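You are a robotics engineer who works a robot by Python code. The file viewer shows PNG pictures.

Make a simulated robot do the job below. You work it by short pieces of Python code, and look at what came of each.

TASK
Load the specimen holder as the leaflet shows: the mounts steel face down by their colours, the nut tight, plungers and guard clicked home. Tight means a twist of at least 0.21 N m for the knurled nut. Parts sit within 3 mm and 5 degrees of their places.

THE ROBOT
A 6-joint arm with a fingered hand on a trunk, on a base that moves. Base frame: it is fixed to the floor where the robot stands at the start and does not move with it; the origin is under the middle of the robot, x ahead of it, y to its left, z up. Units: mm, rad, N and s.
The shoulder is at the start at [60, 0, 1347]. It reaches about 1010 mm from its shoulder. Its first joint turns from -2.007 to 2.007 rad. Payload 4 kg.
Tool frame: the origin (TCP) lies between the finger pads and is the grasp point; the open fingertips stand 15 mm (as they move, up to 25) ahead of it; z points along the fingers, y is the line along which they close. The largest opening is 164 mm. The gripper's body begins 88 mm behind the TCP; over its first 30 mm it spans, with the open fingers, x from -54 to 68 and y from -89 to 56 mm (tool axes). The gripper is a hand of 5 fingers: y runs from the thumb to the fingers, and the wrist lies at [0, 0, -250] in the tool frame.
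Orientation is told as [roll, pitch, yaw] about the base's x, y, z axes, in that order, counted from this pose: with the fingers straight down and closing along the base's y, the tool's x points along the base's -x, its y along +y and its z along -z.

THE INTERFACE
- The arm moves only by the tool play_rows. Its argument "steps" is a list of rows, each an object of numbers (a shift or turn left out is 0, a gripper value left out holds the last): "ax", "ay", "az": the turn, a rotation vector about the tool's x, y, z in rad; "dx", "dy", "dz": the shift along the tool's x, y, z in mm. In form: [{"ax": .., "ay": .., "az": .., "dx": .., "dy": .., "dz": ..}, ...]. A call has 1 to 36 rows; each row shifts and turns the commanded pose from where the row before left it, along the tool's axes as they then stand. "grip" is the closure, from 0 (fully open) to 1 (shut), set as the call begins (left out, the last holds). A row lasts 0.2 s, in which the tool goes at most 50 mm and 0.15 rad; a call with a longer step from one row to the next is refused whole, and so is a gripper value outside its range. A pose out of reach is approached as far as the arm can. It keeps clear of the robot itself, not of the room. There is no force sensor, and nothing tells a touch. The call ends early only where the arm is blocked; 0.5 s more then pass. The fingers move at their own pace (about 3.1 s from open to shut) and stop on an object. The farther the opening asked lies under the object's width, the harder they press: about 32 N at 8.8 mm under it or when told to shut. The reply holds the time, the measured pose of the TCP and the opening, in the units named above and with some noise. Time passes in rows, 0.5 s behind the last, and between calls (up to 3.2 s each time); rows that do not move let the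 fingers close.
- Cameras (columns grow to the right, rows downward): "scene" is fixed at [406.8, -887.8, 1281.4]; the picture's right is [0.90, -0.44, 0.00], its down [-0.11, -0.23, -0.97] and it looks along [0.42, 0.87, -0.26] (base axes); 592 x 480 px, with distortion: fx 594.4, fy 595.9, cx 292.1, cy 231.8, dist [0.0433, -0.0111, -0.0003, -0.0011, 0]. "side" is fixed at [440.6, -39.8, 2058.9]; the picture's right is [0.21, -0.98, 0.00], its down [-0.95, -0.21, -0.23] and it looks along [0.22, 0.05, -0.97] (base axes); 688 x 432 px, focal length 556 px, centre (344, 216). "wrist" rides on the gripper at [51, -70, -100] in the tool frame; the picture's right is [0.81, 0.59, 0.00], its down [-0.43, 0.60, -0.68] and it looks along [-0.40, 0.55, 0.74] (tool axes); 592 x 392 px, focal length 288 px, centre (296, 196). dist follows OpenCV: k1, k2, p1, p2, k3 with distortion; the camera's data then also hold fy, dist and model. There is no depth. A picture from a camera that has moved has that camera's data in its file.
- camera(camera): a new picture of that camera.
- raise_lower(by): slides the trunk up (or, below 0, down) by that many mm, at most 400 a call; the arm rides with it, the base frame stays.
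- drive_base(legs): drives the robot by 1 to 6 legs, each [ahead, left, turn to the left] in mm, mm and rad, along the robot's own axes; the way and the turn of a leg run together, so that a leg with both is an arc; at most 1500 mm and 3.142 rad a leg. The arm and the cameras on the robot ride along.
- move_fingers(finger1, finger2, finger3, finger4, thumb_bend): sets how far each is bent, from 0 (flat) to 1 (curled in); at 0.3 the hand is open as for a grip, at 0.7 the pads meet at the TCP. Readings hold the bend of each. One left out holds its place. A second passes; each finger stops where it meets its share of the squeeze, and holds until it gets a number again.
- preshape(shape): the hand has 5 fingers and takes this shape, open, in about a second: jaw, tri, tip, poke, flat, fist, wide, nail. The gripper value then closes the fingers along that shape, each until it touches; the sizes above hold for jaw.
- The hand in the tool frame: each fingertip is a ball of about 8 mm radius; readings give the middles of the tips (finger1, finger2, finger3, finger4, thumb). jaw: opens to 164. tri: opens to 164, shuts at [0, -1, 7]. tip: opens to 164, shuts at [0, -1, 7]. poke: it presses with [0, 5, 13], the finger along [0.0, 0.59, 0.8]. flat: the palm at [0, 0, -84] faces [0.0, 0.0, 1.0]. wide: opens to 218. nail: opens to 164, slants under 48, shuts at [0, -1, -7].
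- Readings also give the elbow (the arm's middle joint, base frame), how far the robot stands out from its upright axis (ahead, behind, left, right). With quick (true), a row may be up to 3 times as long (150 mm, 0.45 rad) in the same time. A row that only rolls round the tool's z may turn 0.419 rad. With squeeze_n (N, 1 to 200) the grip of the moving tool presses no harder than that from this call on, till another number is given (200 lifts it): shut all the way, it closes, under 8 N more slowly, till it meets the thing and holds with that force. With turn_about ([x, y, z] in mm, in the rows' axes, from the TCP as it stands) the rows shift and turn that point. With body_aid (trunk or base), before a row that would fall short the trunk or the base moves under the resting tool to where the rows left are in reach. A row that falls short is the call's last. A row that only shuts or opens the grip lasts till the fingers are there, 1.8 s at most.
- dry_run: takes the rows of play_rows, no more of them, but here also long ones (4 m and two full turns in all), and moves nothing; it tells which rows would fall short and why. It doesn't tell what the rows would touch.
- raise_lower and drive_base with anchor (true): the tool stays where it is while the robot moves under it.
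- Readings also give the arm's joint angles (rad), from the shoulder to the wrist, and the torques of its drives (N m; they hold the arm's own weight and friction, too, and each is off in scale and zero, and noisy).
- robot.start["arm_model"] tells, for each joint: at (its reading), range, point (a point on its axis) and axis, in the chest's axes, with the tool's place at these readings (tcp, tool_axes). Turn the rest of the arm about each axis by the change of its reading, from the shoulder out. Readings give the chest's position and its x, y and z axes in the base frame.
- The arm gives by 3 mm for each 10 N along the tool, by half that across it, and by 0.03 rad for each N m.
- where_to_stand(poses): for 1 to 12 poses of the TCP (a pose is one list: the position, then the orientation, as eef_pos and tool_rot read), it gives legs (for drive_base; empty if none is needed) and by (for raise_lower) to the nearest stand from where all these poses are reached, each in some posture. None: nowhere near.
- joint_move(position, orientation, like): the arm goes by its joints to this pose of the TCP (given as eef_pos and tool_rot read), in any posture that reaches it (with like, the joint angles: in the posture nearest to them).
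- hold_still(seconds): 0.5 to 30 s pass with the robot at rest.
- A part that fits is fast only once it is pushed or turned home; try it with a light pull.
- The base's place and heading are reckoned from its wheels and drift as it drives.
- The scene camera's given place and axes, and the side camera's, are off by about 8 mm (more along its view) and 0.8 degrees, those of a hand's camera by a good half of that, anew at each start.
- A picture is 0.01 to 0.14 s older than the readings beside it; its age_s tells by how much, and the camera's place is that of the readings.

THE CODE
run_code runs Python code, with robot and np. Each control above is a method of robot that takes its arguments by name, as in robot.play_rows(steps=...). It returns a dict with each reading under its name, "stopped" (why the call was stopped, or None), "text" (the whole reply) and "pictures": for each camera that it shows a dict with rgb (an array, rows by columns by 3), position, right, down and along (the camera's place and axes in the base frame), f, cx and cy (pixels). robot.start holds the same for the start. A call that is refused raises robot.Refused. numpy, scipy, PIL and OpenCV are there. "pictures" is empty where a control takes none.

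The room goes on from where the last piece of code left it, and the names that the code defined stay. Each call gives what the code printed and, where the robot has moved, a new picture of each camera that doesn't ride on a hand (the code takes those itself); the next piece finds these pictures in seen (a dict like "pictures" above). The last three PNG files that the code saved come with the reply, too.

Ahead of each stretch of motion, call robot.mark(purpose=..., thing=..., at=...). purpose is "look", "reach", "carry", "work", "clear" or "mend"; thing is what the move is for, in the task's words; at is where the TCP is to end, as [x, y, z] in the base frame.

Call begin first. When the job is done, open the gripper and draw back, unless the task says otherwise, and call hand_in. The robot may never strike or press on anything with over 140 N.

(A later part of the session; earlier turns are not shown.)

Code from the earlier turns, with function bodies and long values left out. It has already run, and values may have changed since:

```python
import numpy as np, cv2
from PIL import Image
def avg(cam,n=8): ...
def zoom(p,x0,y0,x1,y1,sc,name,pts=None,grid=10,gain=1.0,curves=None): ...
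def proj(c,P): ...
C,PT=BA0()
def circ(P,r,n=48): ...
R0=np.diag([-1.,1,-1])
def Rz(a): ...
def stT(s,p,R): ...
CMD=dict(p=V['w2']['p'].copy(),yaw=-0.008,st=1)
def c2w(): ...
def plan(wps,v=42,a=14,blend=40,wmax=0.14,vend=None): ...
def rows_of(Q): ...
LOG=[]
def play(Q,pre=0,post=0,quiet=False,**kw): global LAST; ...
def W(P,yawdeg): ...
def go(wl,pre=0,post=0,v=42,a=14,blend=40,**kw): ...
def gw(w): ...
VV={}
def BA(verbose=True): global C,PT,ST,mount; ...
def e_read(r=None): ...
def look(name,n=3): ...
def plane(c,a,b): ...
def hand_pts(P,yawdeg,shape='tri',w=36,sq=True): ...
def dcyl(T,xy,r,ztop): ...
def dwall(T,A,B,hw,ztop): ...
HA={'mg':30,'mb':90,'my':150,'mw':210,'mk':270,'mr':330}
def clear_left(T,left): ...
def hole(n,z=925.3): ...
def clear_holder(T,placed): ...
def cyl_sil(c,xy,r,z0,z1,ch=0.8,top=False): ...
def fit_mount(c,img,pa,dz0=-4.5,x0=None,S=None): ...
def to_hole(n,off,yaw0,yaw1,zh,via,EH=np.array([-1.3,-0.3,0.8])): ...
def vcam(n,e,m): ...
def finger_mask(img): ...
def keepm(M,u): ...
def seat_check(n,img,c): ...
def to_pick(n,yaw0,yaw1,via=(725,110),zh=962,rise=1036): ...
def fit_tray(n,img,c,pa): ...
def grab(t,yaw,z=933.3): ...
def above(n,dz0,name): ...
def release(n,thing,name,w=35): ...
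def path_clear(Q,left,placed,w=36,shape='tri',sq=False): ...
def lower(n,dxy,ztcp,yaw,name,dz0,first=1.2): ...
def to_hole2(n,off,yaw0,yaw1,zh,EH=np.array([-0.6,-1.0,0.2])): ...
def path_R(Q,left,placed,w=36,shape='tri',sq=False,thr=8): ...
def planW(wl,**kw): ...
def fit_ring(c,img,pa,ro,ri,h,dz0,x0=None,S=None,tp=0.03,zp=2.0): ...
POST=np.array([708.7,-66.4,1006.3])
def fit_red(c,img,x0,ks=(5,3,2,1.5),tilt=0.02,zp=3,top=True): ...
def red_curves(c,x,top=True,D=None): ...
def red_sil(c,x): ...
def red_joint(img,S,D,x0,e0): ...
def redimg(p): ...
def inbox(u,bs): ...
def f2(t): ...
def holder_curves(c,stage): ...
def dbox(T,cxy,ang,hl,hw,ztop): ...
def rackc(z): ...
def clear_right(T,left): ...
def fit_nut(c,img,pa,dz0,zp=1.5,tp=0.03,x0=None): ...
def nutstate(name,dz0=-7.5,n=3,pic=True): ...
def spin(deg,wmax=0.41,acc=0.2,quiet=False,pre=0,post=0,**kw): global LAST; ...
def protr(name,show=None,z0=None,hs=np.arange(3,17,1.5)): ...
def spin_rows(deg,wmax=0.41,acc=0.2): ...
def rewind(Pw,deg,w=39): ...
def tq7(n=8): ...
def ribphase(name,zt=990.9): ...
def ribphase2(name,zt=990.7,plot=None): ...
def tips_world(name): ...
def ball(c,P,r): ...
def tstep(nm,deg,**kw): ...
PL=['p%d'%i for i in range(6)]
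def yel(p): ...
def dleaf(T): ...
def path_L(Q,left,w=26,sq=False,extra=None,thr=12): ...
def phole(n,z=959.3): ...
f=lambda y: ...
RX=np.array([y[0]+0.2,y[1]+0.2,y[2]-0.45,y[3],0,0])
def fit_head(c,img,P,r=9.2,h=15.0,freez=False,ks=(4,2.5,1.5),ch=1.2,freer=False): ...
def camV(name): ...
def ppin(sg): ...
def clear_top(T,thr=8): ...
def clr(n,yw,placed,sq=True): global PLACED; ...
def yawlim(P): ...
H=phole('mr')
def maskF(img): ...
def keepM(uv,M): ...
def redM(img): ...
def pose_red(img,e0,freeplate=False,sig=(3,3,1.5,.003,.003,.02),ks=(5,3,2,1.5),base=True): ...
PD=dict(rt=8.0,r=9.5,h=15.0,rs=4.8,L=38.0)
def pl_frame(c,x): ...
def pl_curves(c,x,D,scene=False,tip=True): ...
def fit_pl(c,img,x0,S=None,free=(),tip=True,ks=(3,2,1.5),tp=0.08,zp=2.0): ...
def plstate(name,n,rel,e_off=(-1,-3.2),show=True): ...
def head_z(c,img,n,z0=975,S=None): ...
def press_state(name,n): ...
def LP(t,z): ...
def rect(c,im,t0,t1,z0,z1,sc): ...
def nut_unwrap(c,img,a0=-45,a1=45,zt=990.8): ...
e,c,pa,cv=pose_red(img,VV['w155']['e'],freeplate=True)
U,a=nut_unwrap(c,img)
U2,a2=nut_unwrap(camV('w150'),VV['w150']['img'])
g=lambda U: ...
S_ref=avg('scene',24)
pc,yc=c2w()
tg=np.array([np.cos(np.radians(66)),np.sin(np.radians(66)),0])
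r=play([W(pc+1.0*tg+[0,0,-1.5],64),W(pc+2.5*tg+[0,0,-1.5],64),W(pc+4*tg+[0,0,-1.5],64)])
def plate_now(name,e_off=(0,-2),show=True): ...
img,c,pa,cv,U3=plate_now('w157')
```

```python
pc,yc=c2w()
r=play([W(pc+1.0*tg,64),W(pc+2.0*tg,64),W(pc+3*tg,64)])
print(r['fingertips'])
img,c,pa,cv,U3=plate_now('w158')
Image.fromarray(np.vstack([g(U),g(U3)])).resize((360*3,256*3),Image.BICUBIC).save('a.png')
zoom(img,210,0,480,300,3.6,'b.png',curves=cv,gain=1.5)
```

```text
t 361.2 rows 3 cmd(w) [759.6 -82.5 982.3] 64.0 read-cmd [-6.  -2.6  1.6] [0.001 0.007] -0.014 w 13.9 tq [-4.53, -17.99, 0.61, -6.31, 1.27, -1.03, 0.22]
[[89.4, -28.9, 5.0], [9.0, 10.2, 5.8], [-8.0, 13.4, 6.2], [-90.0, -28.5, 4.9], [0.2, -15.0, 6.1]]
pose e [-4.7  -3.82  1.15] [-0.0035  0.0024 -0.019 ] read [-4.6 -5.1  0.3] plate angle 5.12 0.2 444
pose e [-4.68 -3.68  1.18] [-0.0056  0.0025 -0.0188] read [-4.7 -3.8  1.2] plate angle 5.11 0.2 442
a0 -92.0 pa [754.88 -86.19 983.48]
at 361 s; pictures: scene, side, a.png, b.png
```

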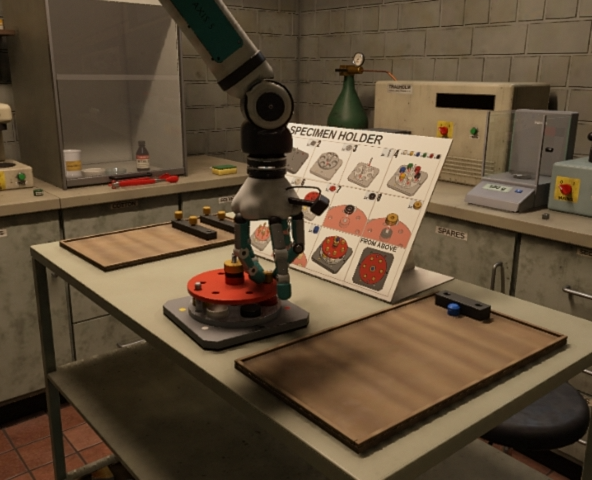

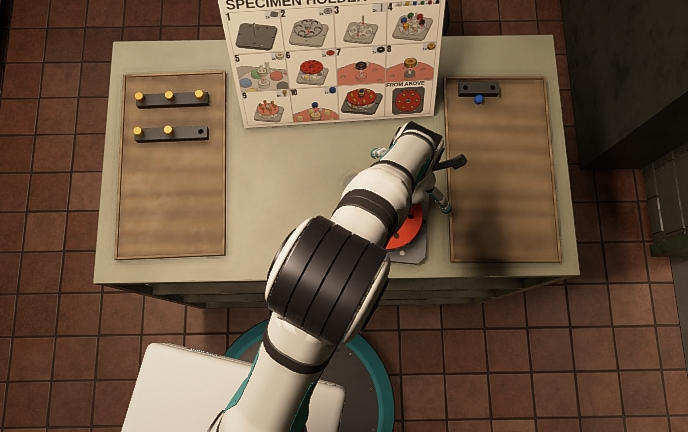

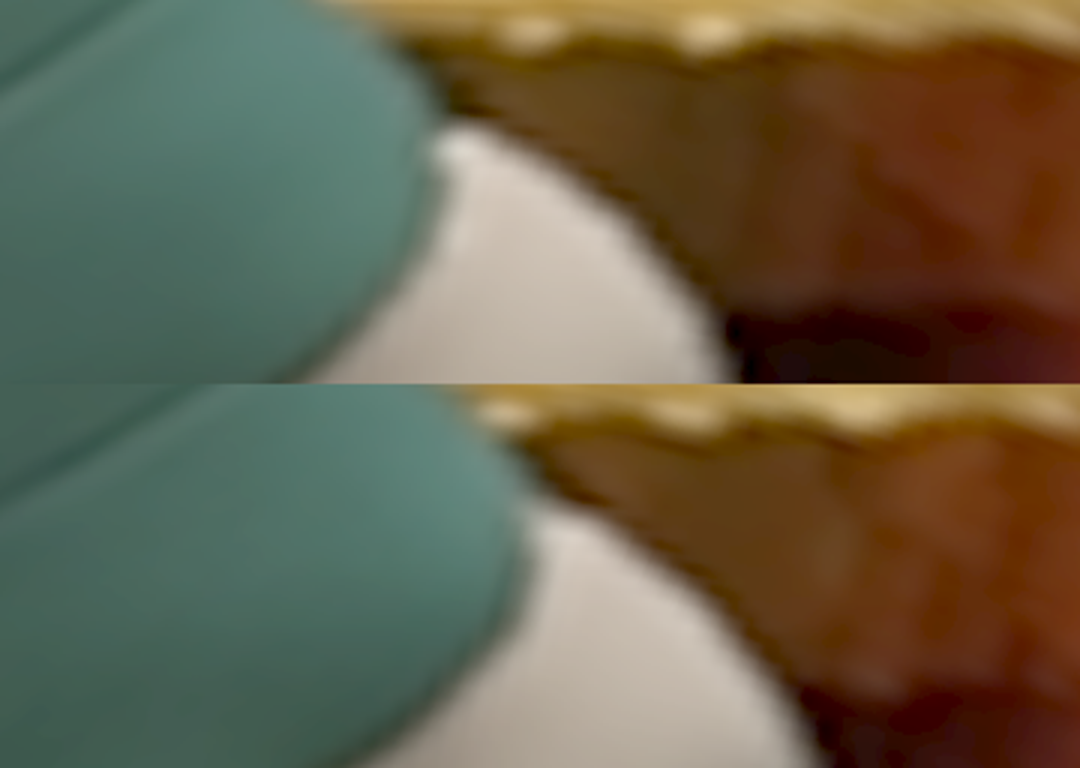

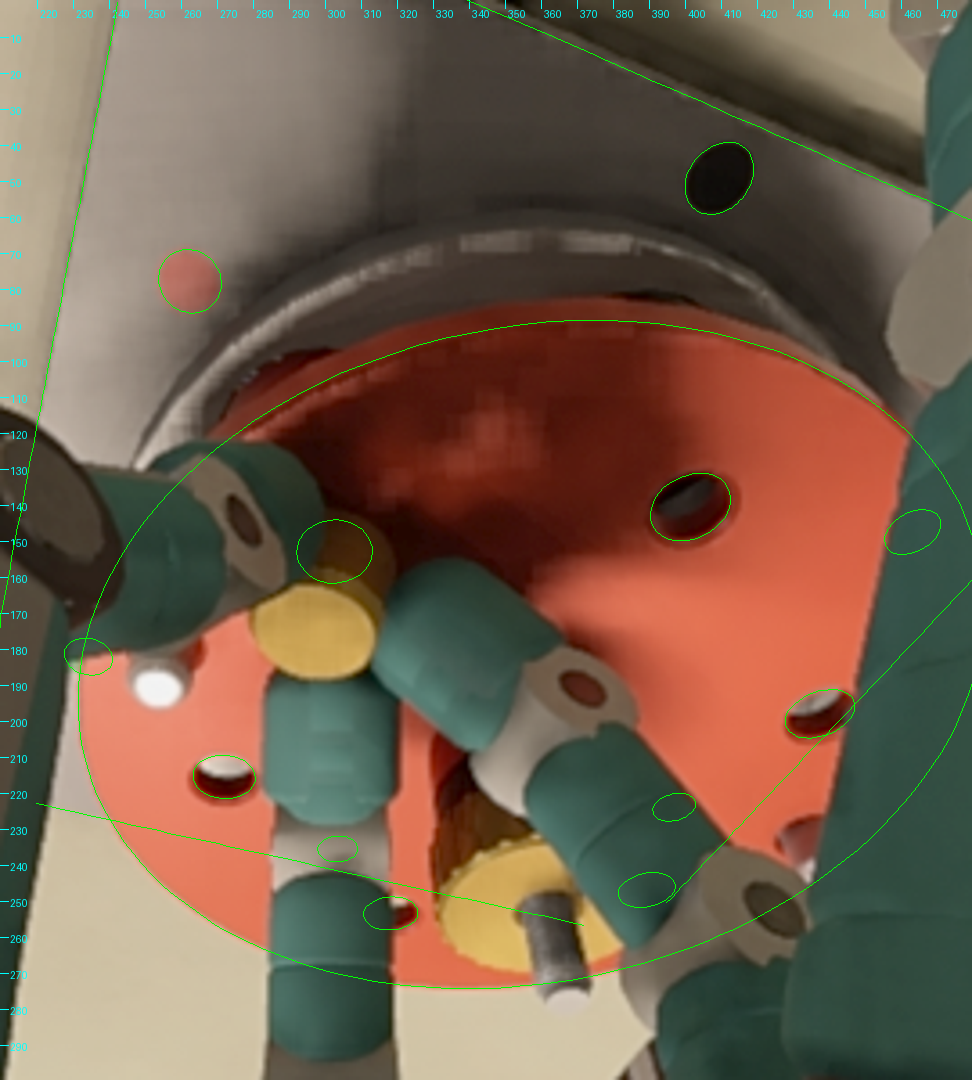

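```python
r=robot.hold_still(seconds=2.0); LAST=r; print(r['joint torques'],r['grip_width'])
img,c,pa,cv,U3=plate_now('w159',e_off=(0,-1))
S=avg('scene',24)
def shift2(A,B,box):
    x0,y0,x1,y1=box; a=A['rgb'][y0:y1,x0:x1].astype(np.float32).sum(2); b=B['rgb'][y0:y1,x0:x1].astype(np.float32).sum(2)
    w=np.eye(2,3,dtype=np.float32); cc,w=cv2.findTransformECC(a,b,w,cv2.MOTION_TRANSLATION,(3,100,1e-6),None,1); return w[:,2].round(2),round(cc,3)
print('base corners',shift2(S_ref,S,(155,295,180,325)),shift2(S_ref,S,(198,335,230,355)),'near pin',shift2(S_ref,S,(191,278,203,292)),'hole mw',shift2(S_ref,S,(206,287,222,297)),'post',shift2(S_ref,S,(222,255,236,283)))
Image.fromarray(np.vstack([g(U),g(U3)])).resize((360*3,256*3),Image.BICUBIC).save('a.png')
```

```text
[-4.67, -17.8, 0.46, -6.62, 1.44, -1.11, 0.18] 13.7
pose e [-4.82 -3.72  1.23] [-0.0059  0.0021 -0.0176] read [-4.7 -4.1  0.4] plate angle 5.16 0.21 443
pose e [-4.81 -3.7   1.24] [-0.0062  0.0021 -0.0175] read [-4.8 -3.7  1.2] plate angle 5.16 0.2 439
a0 -92.0 pa [754.74 -86.21 983.54]
base corners (array([0.05, 0.03], dtype=float32), 1.0) (array([ 0.02, -0.01], dtype=float32), 1.0) near pin (array([0.32, 0.08], dtype=float32), 0.957) hole mw (array([0.35, 0.01], dtype=float32), 0.881) post (array([ 0.05, -0.08], dtype=float32), 0.998)
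at 363 s; pictures: scene, side, a.png
```

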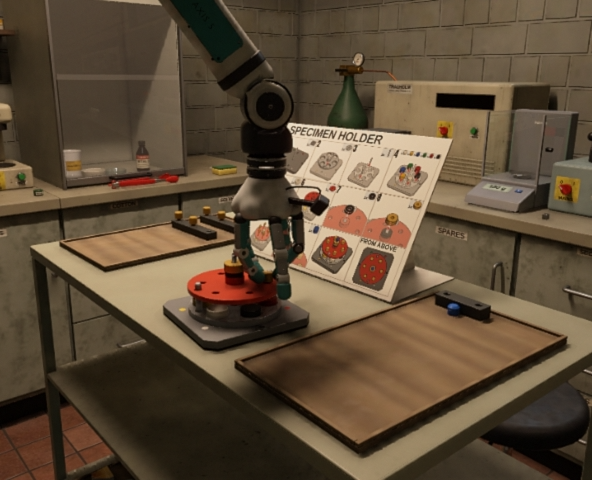

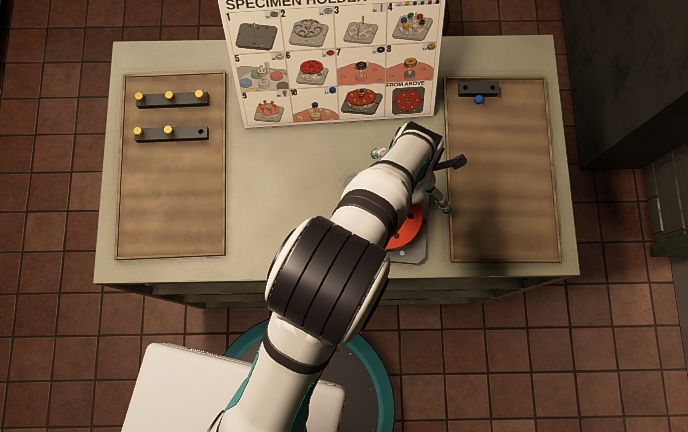

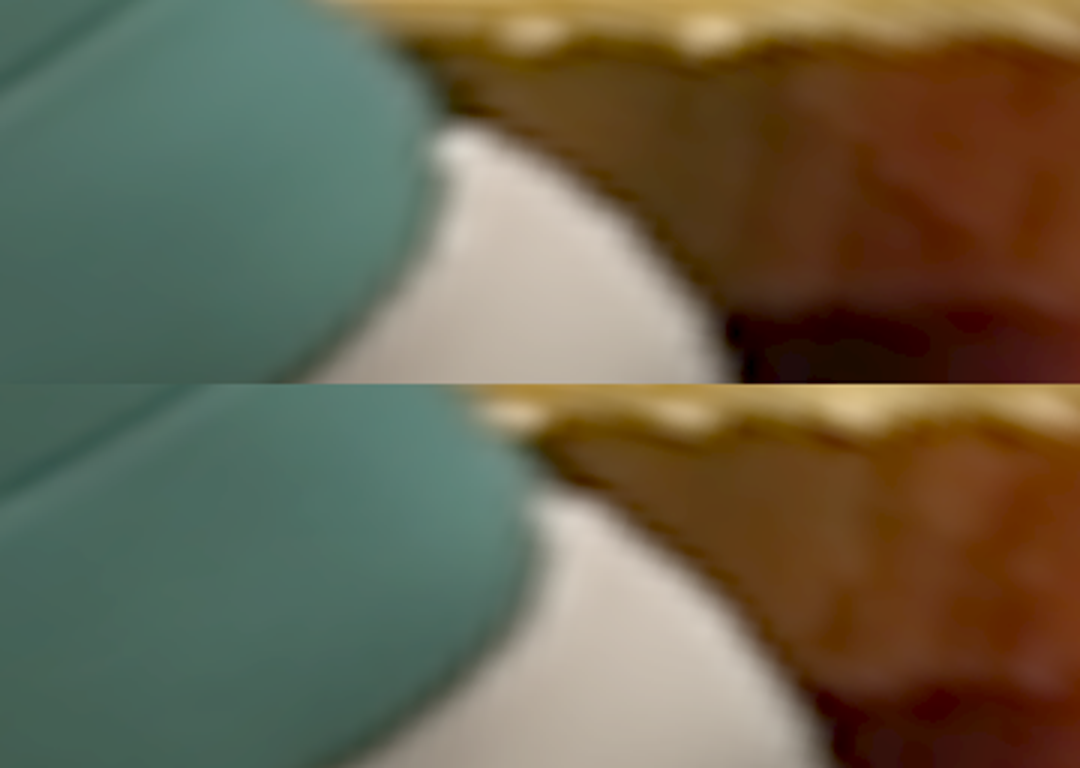

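```python
pc,yc=c2w()
robot.mark(purpose='reach',thing='brass plunger',at=[float(H[0]),float(H[1]),1000.])
r=play([W(pc-2.5*tg,64),W(pc-5.5*tg+[0,0,-0.3],64)],quiet=True)
pc,yc=c2w()
r=play([W(pc,64),W(pc+[0,0,6],64),W(pc+[0,0,14],64),W(pc+[0,0,18],64)],grip=gw(24))
img,c,pa,cv,U3=plate_now('w160',e_off=(0,-2))
S=avg('scene',24)
print('near pin',shift2(S_ref,S,(191,278,203,292)),'hole mw',shift2(S_ref,S,(206,287,222,297)))
y,cv=head_z(c,img,'mr'); print('pa-hole',(pa-H).round(2))
zoom(img,240,95,370,225,6,'a.png',curves=cv,gain=1.8)
```

```text
t 366.0 rows 4 cmd(w) [ 757.3  -87.5 1000. ] 64.0 read-cmd [-5.5  1.1 -1.4] [-0.002  0.004] -0.014 w 23.2 tq [0.41, -18.85, 0.59, -6.32, -0.1, -0.12, 0.19]
pose e [-5.18 -1.02 -0.37] [-0.0023 -0.0002 -0.0192] read [-4.1 -1.4 -2.7] plate angle 4.81 0.25 486
pose e [-5.21 -1.01 -0.35] [-0.0025 -0.0007 -0.0194] read [-5.2 -1.  -0.4] plate angle 4.85 0.24 502
a0 -94.0 pa [752.1  -88.55 999.65]
near pin (array([0.11, 0.04], dtype=float32), 0.991) hole mw (array([0.24, 0.04], dtype=float32), 0.941)
mr top-hole [ 0.52  0.92 14.94] 0.22
pa-hole [-1.4   0.09 40.35]
at 366 s; pictures: scene, side, a.png
```

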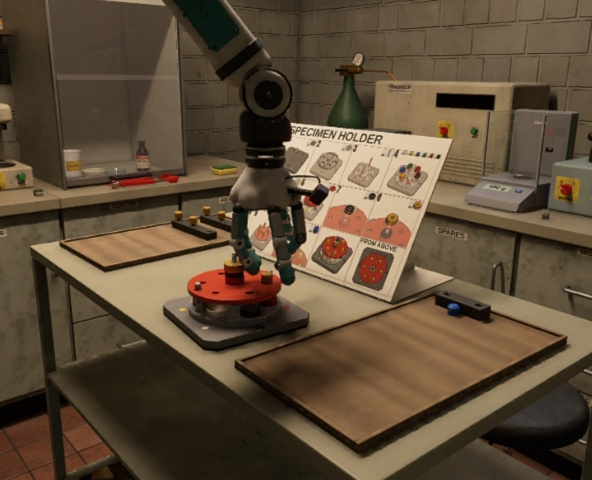

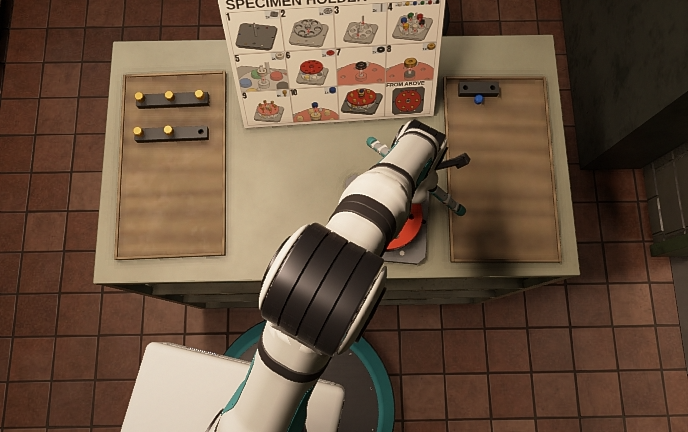

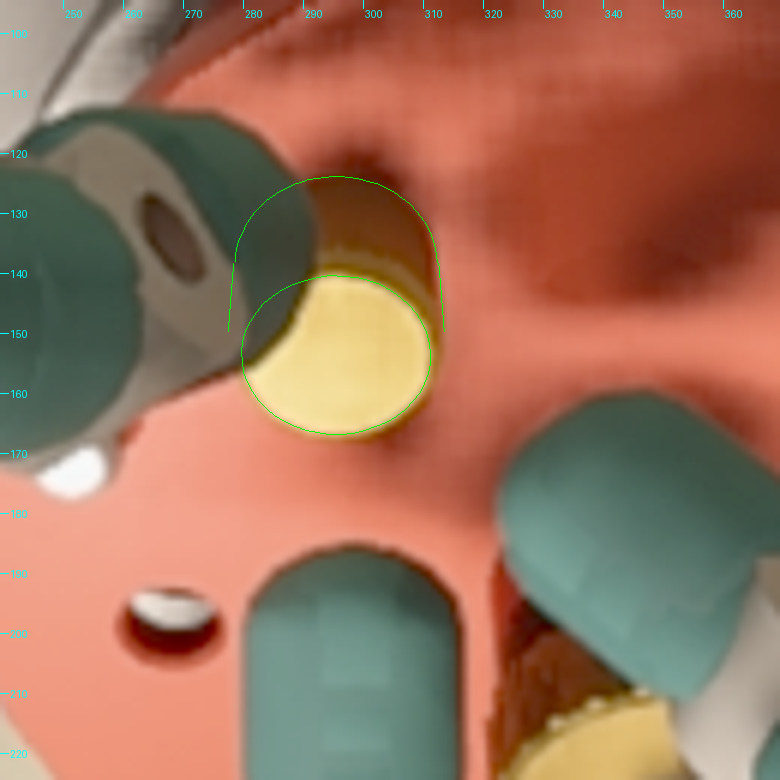

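```python
RX[3]=np.radians(4.75); H=phole('mr')
pc,yc=c2w()
robot.mark(purpose='work',thing='brass plunger',at=[float(H[0]),float(H[1]),997.])
P=pc+[1.3,0.3,0]
r=play([W(P+[0,0,0.5],64),W(P+[0,0,0.5],64),W(P+[0,0,-2],64),W(P+[0,0,-6],64),W(P+[0,0,-11],64),W(P+[0,0,-16],64),W(P+[0,0,-19.5],64)],grip=1.0,squeeze_n=28)
print(r['fingertips'],r['bend'])
img,c,pa,S=press_state('w161','mr')
```

```text
t 367.9 rows 7 cmd(w) [758.6 -87.2 980.5] 64.0 read-cmd [-6.5  2.2 16.2] [ 0.002 -0.002] -0.012 w 0.0 tq [1.79, 0.61, 0.53, 0.41, -0.63, -2.28, 0.16]
[[101.8, -33.3, -1.2], [8.4, 2.1, 11.2], [-3.0, 2.0, 9.3], [-101.6, -32.9, -2.0], [-0.1, -7.4, 6.2]] [0.16, 0.67, 0.69, 0.15, 0.7]
pose e [-5.26  0.26 17.12] [ 0.0048 -0.0046 -0.0195] read [-5.1 -0.6 14.9] plate angle 4.75 0.21 472
pa-hole [-0.41  1.1  38.32]
at 368 s; pictures: scene, side, a.png, s.png
```

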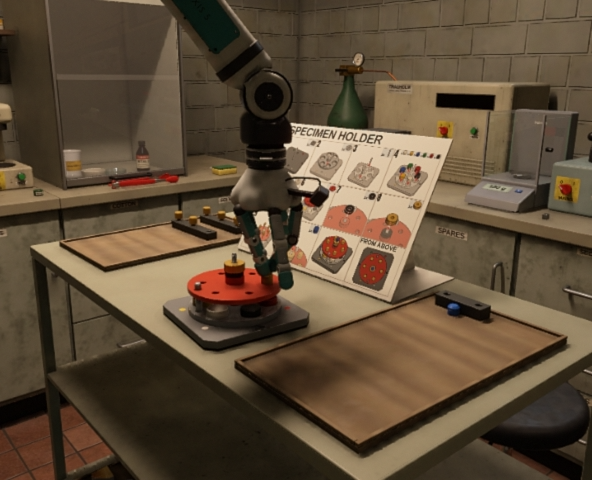

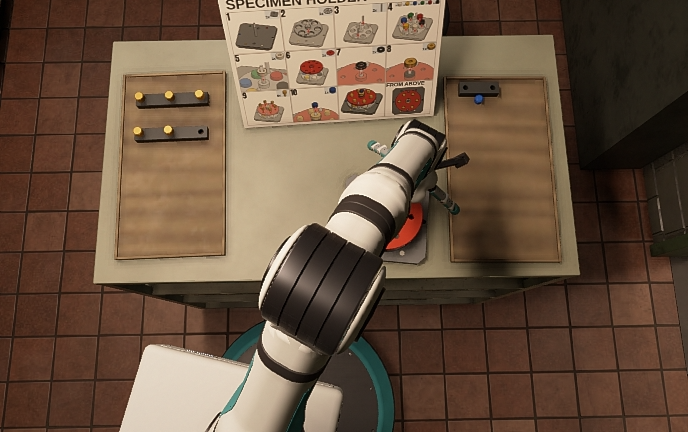

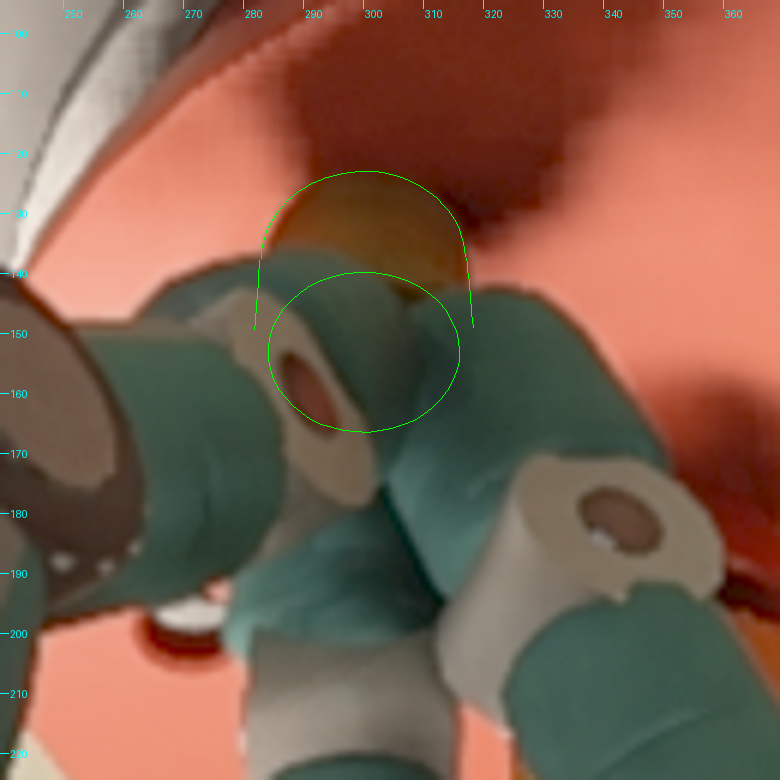

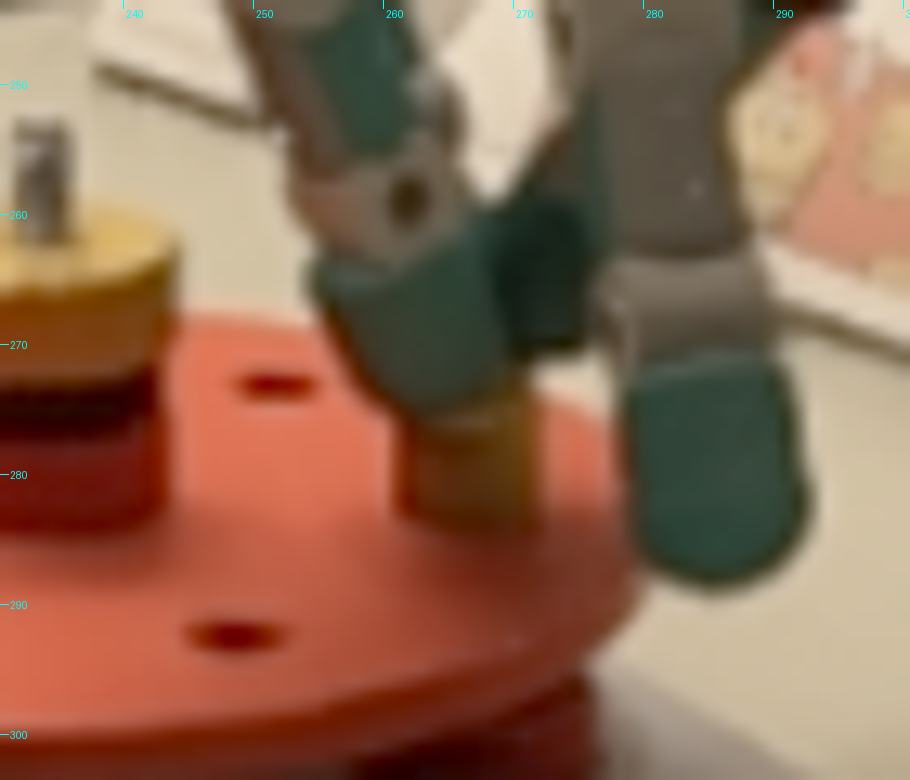

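```python
pc,yc=c2w()
r=play([W(pc+[0,0,7],64),W(pc+[0,0,15],64),W(pc+[0,0,20],64)],quiet=True)
pc,yc=c2w(); r=play([W(pc,64)],grip=gw(25))
img,c,pa,cv,U3=plate_now('w162',e_off=(0,-2))
y,cv=head_z(c,img,'mr'); print('pa-hole',(pa-H).round(2))
d=H-pa-[0.3,1.1,0]
robot.mark(purpose='work',thing='brass plunger',at=[float(H[0]),float(H[1]),982.])
P=pc+[d[0]+1.0,d[1]+0.3,0]
r=go([[P[0],P[1],P[2]-5,64],[P[0],P[1],pc[2]+(982.0-pa[2]),64]],v=7,a=4,blend=2)
pc,yc=c2w()
r=play([W(pc,64)],post=1,grip=1.0,squeeze_n=7)
img,c,pa=look('tmp',1)
img,c,pa,x=plstate('w163','mr',np.array([0.3,1.1,-8.0]),e_off=(0,-2.3),show=False)
r=play([W(pc+[0,0,1],64),W(pc+[0,0,2],64)])
img,c,pa,x=plstate('w164','mr',np.array([0.3,1.1,-8.5]),e_off=(0,-2.3))
```

```text
t 370.2 rows 1 cmd(w) [ 758.6  -87.2 1000.5] 64.0 read-cmd [-4.9  1.1 -1.5] [0.    0.004] -0.012 w 24.8 tq [0.38, -18.62, 0.63, -6.39, -0.13, -0.16, 0.19]
pose e [-3.12 -1.57 -0.27] [-0.0011  0.0012 -0.0185] read [-3.5 -1.4 -2.8] plate angle 4.88 0.23 468
pose e [-3.11 -1.57 -0.29] [-0.001   0.0014 -0.0183] read [-3.1 -1.6 -0.3] plate angle 4.9 0.23 474
a0 -93.0 pa [ 755.5   -88.8  1000.21]
mr top-hole [3.000e-02 1.000e-02 1.469e+01] 0.13
pa-hole [ 1.74 -0.72 40.91]
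t 371.5 rows 5 cmd(w) [757.6 -87.3 982.3] 64.0 read-cmd [-4.2  2.3  0. ] [0.    0.004] -0.012 w 24.9 tq [0.18, -19.5, 0.57, -5.86, -0.13, -0.27, 0.21]
t 373.0 rows 2 cmd(w) [757.6 -87.3 982.3] 64.0 read-cmd [-4.2  2.5 -0.3] [0.    0.004] -0.012 w 16.2 tq [0.35, -19.95, 0.45, -6.43, -0.17, -0.19, 0.17]
pose e [-3.06 -0.66 -0.37] [-0.0018  0.0006 -0.0189] read [-2.8 -0.3 -1.6] plate angle 4.75 0.2 456
top [753.64 -87.86 974.02] lean(top-tip)/L [0.001 0.004] tip [753.61 -88.01 936.02] {} 0.12
pa [754.52 -87.98 981.92] pa-hole [ 0.76  0.1  22.62] top-pa [-0.88  0.12 -7.9 ] top-hole [-0.12  0.23 14.72]
t 373.9 rows 2 cmd(w) [757.6 -87.3 984.3] 64.0 read-cmd [-4.2  2.3 -1.9] [0.    0.004] -0.012 w 16.1 tq [0.87, -20.72, 0.42, -7.78, -0.26, -0.49, 0.2]
pose e [-3.02 -0.85 -1.91] [-0.0018  0.0014 -0.0179] read [-2.8 -0.5 -3.2] plate angle 4.75 0.22 447
top [753.66 -87.84 974.11] lean(top-tip)/L [0.004 0.005] tip [753.49 -88.02 936.11] {} 0.11
pa [754.56 -88.17 982.38] pa-hole [ 0.79 -0.09 23.08] top-pa [-0.9   0.33 -8.27] top-hole [-0.11  0.24 14.81]
at 374 s; pictures: scene, side, a.png, s.png
```

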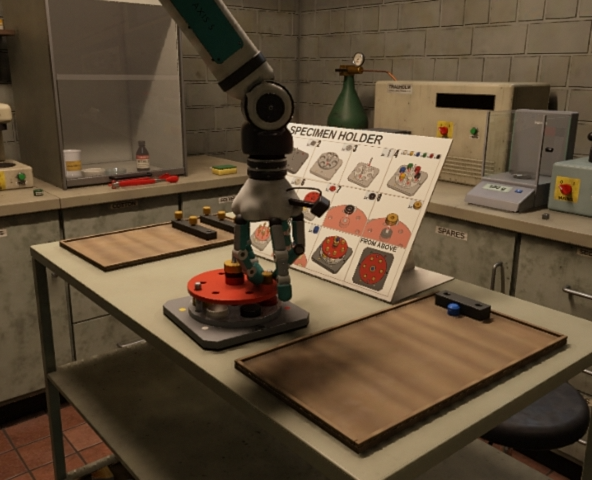

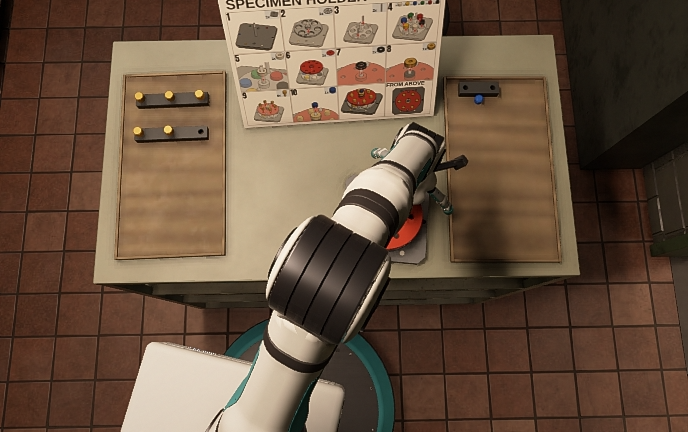

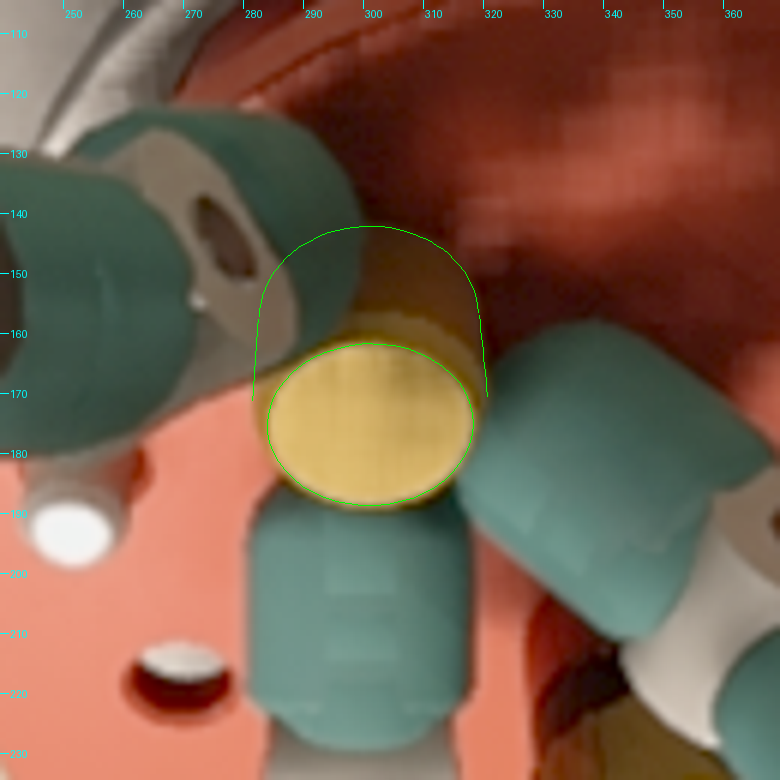

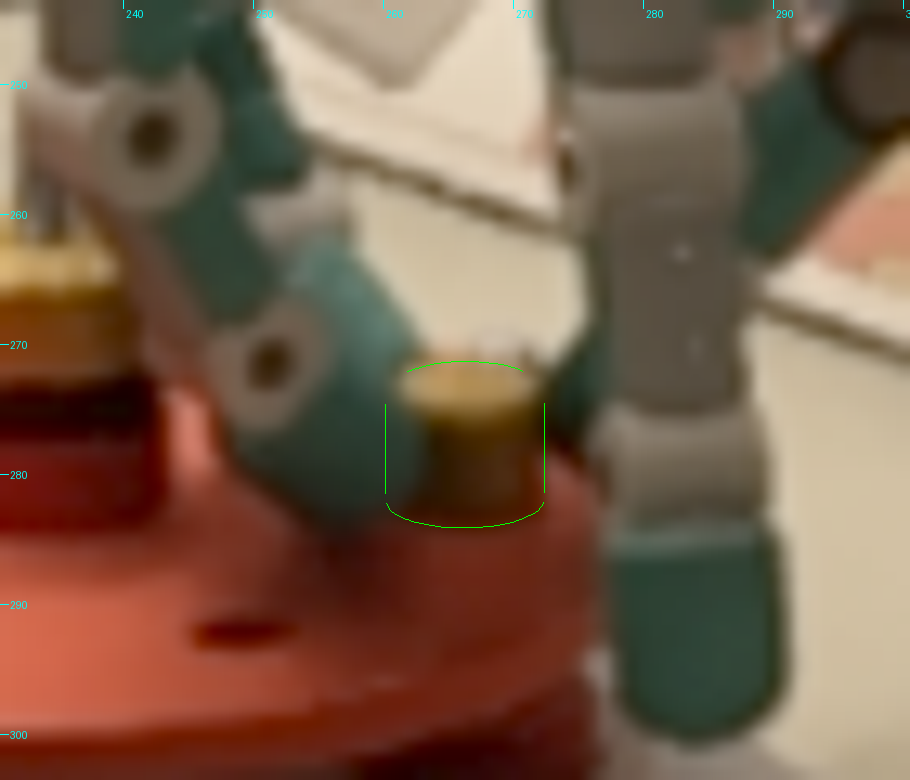

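```python
PLACED=['mr']
def hc(yaw): return Rz(np.radians(yaw))@np.array([1.07,0.08,0])
def ctr_yaw(n): return (np.degrees(RX[3])+HA[n]+90+290)%360-290
def reach_plan(p,yaw,y0,z0=1046,via=(746,293),off=(-4.2,0.5),frac=0.85):
    pc,yc=c2w(); P=PT[p]; t=np.array([P[0]+off[0],P[1]+off[1]])-hc(yaw)[:2]+hc(18)[:2]
    wl=[[pc[0],pc[1],z0,y0],[via[0],via[1],1040,y0+(yaw-y0)*frac],[t[0],t[1],1005,yaw],[t[0],t[1],954.6,yaw]]
    return planW(wl,v=45,a=9,blend=[22,60,25]),t
pc,yc=c2w()
Q,t=reach_plan('p4',18,64); print(len(Q)); path_L(Q,[q for q in PL if q!='p4'],w=28,sq=False)
for yw in (0,10,18,25): print(yw,clear_left(hand_pts([*t,953],yw,'tri',30,True),[q for q in PL if q!='p4']),dleaf(hand_pts([*t,953],yw,'tri',30,True)).round())
```

```text
19
[758. -87. 990.] 64 (312.0, 'wall1') {'mr': 1.2, 'nut': 2.8} leaf 108
[ 758.  -87. 1005.] 64 (316.4, 'wall1') {'nut': 7.6} leaf 116
[785. 426. 959.] 18 (11.2, 'rackB') {} leaf 109
[785. 426. 955.] 18 (6.8, 'rackB') {} leaf 109
0 (np.float64(-3.872476052667553), 'p2') 83.0
10 (np.float64(5.199999999999999), 'rackB') 101.0
18 (np.float64(5.199999999999999), 'rackB') 108.0
25 (np.float64(-3.24727284751451), 'p1') 106.0
at 374 s; pictures: scene, side
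```

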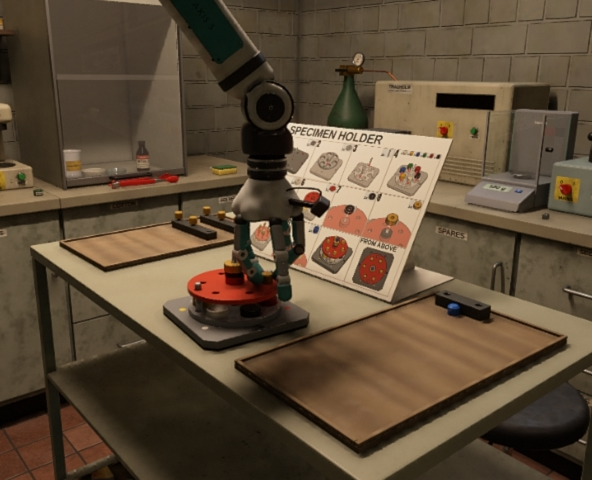

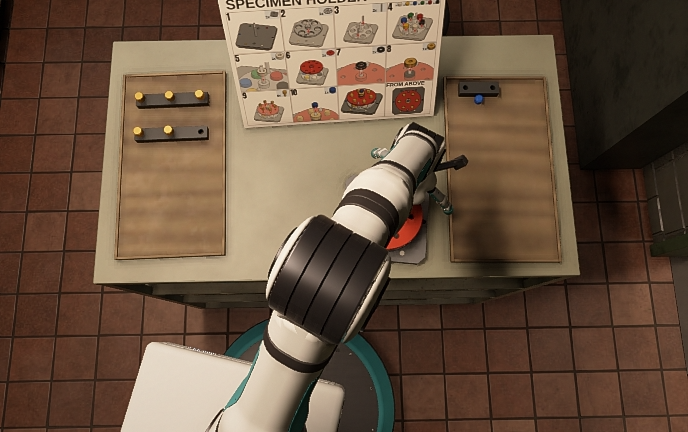

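```python
pc,yc=c2w()
Q,t=reach_plan('p4',15,64)
robot.mark(purpose='reach',thing='brass plunger',at=[float(t[0]),float(t[1]),953.])
cur=np.r_[CMD['p'],CMD['yaw']]; d0=cur+[0,0,-1.2,0]
r=play([d0,d0,cur+[0,0,1,0]]+list(Q),grip=gw(28))
def at_rack(name,p,off=(-2.5,0.7)):
    img,c,pa=look(name,4)
    x,inf,cv=fit_head(c,img,np.r_[PT[p][:2]+off,945.1],r=9.5)
    yaw=np.degrees(c2w()[1]); d=x[:3]-pa-hc(yaw)+[0,0,7.7]
    print(x.round(2),inf['med'],'pa',pa.round(2),'rel',(x[:3]-pa).round(2),'needed shift',d.round(2))
    zoom(img,230,90,390,250,5,'a.png',curves=cv,gain=1.6); return d
d=at_rack('w165','p4')
S=avg('scene',16); zoom(S,175,240,300,320,9,'s.png',gain=1.4)
```

```text
t 379.3 rows 22 cmd(w) [785.1 426.3 954.6] 15.0 read-cmd [ 0.2 -0.1 -0.3] [-0.005  0.001] -0.007 w 28.0 tq [0.53, -25.47, 0.54, -7.15, -0.09, -0.09, 0.15]
[786.46 426.91 945.1    9.6 ] 0.15 pa [786.69 425.7  952.98] rel [-0.22  1.2  -7.88] needed shift [-1.24  0.85 -0.18]
at 379 s; pictures: scene, side, a.png, s.png
```

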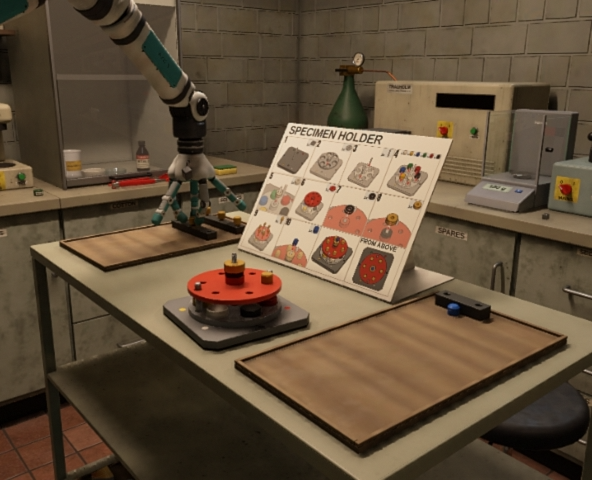

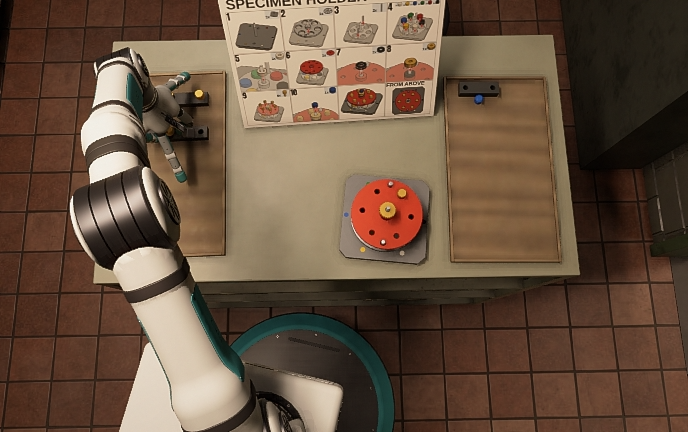

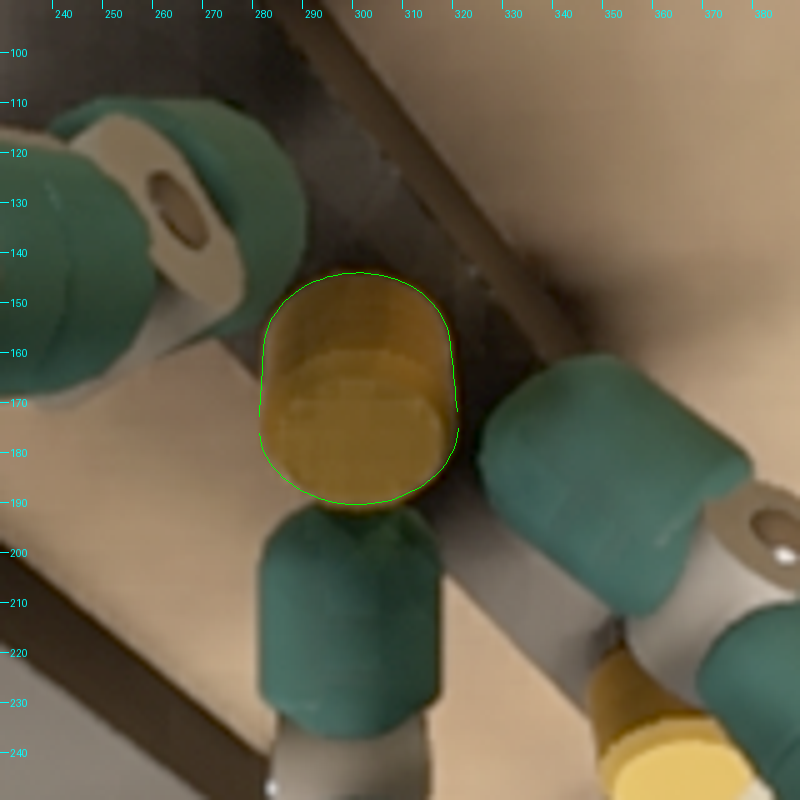

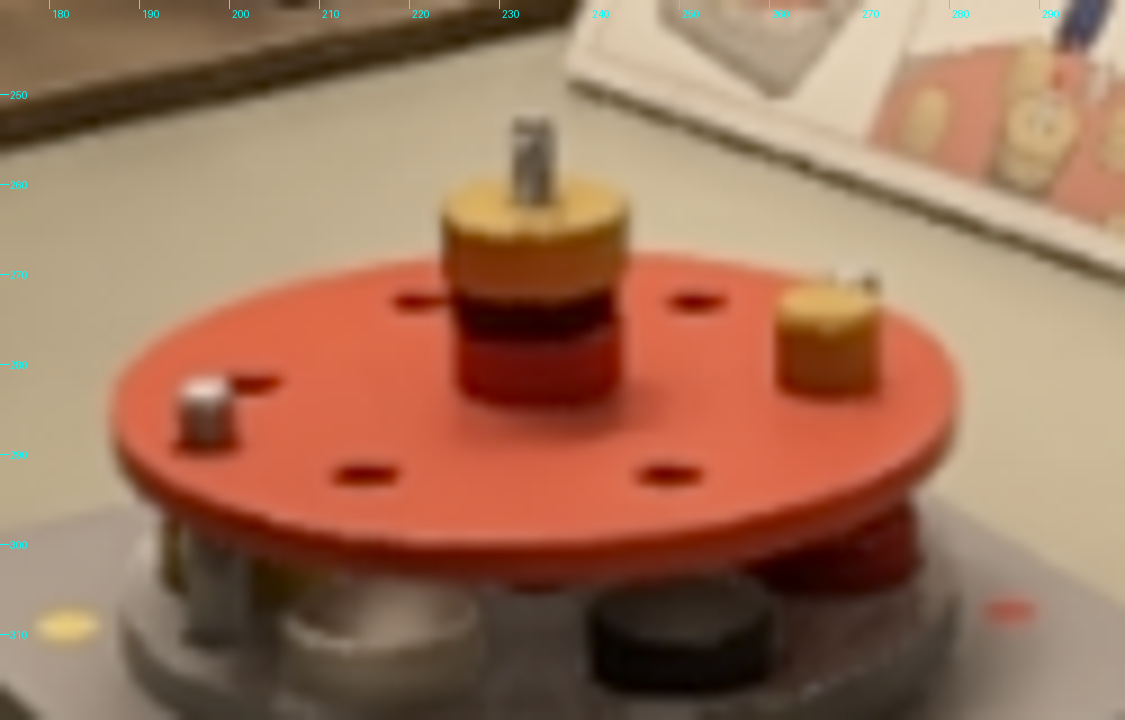

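```python
def carry_plan(p,n,d,y0,off=(1.3,1.8),via=(746,293),frac=0.1,z1=1044,yaw=None):
    pc,yc=c2w(); H=phole(n); yaw=ctr_yaw(n)+0.8 if yaw is None else yaw; g0=pc+d; t=H[:2]+off-hc(yaw)[:2]
    save=CMD['p'].copy(); q0=W(g0,y0); CMD['p']=q0[:3]
    try:
        u=t-np.array(via); u/=np.linalg.norm(u)
        wl=[[g0[0],g0[1],1003,y0],[via[0],via[1],1040,y0+(yaw-y0)*frac],[t[0],t[1],z1,yaw],[t[0],t[1],1011.5,yaw]]
        Q=plan([W(w[:3],w[3]) for w in wl],v=45,a=10,blend=[18,60,16])
    finally: CMD['p']=save
    Q=np.array([q0]*3+list(Q)); txt=robot.dry_run(steps=rows_of(Q[:36]))['text']; assert txt.startswith('every'),txt
    return Q,yaw
def hover_state(name,n,e_off=(-1,-3)):
    H=phole(n); img,c,pa=look(name,6); e0=e_read(); e0[:2]+=e_off; e0[5]=-0.012
    e,c,pa,cv=pose_red(img,e0,ks=(7,5,3,2)); e,c,pa,cv=pose_red(img,e,ks=(2,1.5),freeplate=True); VV[name]['e']=e
    S=avg('scene',12); yaw=np.degrees(c2w()[1])
    x,T,cw,cs=fit_pl(c,img,np.r_[pa+hc(yaw)+[0,0,-7.7],0,0],None,ks=(4,3,2,1.5))
    print('pa',pa.round(2),'top-pa',(x[:3]-pa).round(2),'tip-hole',(T-H).round(2),'top-hole',(x[:3]-H).round(2))
    cs=pl_curves(C['scene'],x,PD,True); u=proj(C['scene'],H[None])[0].astype(int)
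    zoom(img,260,100,340,205,8,'a.png',curves=cw+[proj(c,circ(H,5.4))],gain=1.8); zoom(S,u[0]-22,u[1]-40,u[0]+22,u[1]+10,16,'s.png',gain=1.6,curves=cs+[proj(C['scene'],circ(H,5.9))])
    zoom(img,180,0,500,300,3,'b.png',curves=cv,gain=1.4)
    for m in PLACED: head_z(c,img,m,z0=974.1)
    return img,c,pa,x,T
Q,yaw=carry_plan('p4','mk',0.8*d,15); print(len(Q),yaw); path_L(Q[3:],[q for q in PL if q!='p4'],w=13,sq=True,extra=1)
```

```text
22 5.55
[784. 427. 961.] 15 (-10.0, 'rackB') {} leaf 111
[784. 427. 977.] 15 (6.0, 'rackB') {} leaf 111
[ 717.  -66. 1044.] 7 (327.6, 'wall1') {'post': -1.8, 'nut': 7.5} leaf 163
[ 713. -115. 1012.] 6 (357.1, 'wall1') {'plate': 7.2} leaf 164
at 379 s; pictures: scene, side
```

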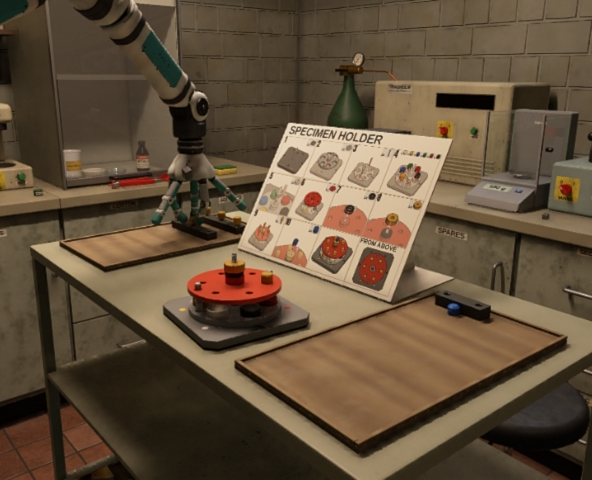

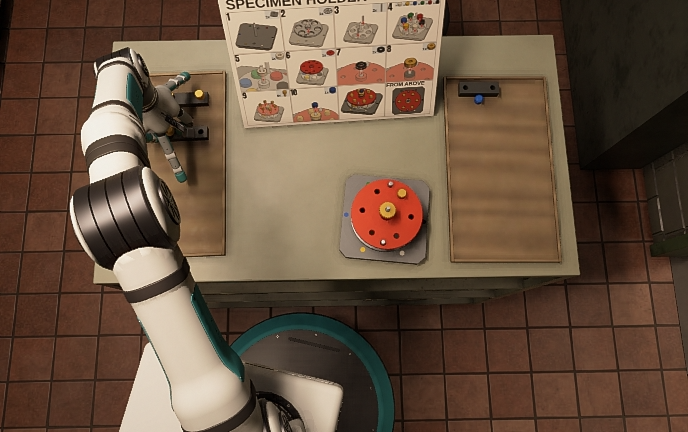

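```python
def dense(Q,k=4):
    Q=np.array(Q); return np.concatenate([np.linspace(a,b,k,endpoint=False) for a,b in zip(Q[:-1],Q[1:])]+[Q[-1:]])
def pathmin(Q,left,w,sq,held=False,zmin=985):
    best={}
    for q in dense(Q):
        p,R=stT(ST[CMD['st']],q[:3],Rz(q[3])@R0); yw=np.degrees(q[3]+ST[CMD['st']][3]); T=hand_pts(p,yw,'tri',w,sq)
        if held and p[2]>zmin: T=np.r_[T,[[*p[:2],p[2]-k,5] for k in (25,33,41)]]
        d=clear_top(T,99); a=clear_left(T,left); d[a[1]]=a[0]; d['leaf']=dleaf(T)
        for k,v in d.items():
            if v<best.get(k,(99,))[0]: best[k]=(round(float(v),1),tuple(int(round(s)) for s in p))
    out={k:v for k,v in best.items() if v[0]<(30 if k=='leaf' else 14)}; print(out); return out
Q,yaw=carry_plan('p4','mk',0.8*d,15,z1=1070); o=pathmin(Q[2:],[q for q in PL if q!='p4'],13,True,True)
assert min(v[0] for v in o.values())>3
H=phole('mk'); robot.mark(purpose='carry',thing='brass plunger',at=[float(H[0]),float(H[1]),983.])
r=play(Q,grip=1.0,squeeze_n=7); PL.remove('p4'); print(r['fingertips'])
img,c,pa,x,T=hover_state('w166','mk')
```

```text
{'rackB': (6.7, (784, 427, 954)), 'p1': (9.7, (784, 427, 958)), 'leaf': (29.5, (754, 315, 1033)), 'plate': (6.2, (713, -115, 1012)), 'nut': (11.3, (713, -115, 1012))}
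t 384.8 rows 22 cmd(w) [ 712.9 -115.  1011.5] 5.6 read-cmd [-6.7 -0.3 -1.1] [-0.003 -0.002] -0.007 w 16.4 tq [-0.36, -17.57, 0.5, -6.02, -0.11, -0.09, 0.21]
[[89.2, -29.3, 5.4], [8.7, 12.8, 6.5], [-8.7, 12.0, 5.5], [-89.1, -29.5, 5.7], [-0.1, -14.7, 6.2]]
pose e [-6.6  -2.43 -2.25] [ 0.0049 -0.0117 -0.0183] read [-6.3 -3.8 -2.4] plate angle 4.75 0.37 506
pose e [-6.56 -2.47 -2.28] [ 0.0053 -0.0114 -0.0185] read [-6.6 -2.4 -2.3] plate angle 5.18 0.29 503
top [ 705.91 -117.54 1003.02] lean(top-tip)/L [-0.016 -0.029] tip [ 706.5  -116.44  965.04] {} 0.16
pa [ 706.37 -117.44 1009.22] top-pa [-0.45 -0.1  -6.2 ] tip-hole [-6.18  0.14  5.74] top-hole [-6.77 -0.96 43.72]
mr top-hole [ 0.02 -0.03 14.53] 0.16
at 385 s; pictures: scene, side, a.png, s.png, b.png
```

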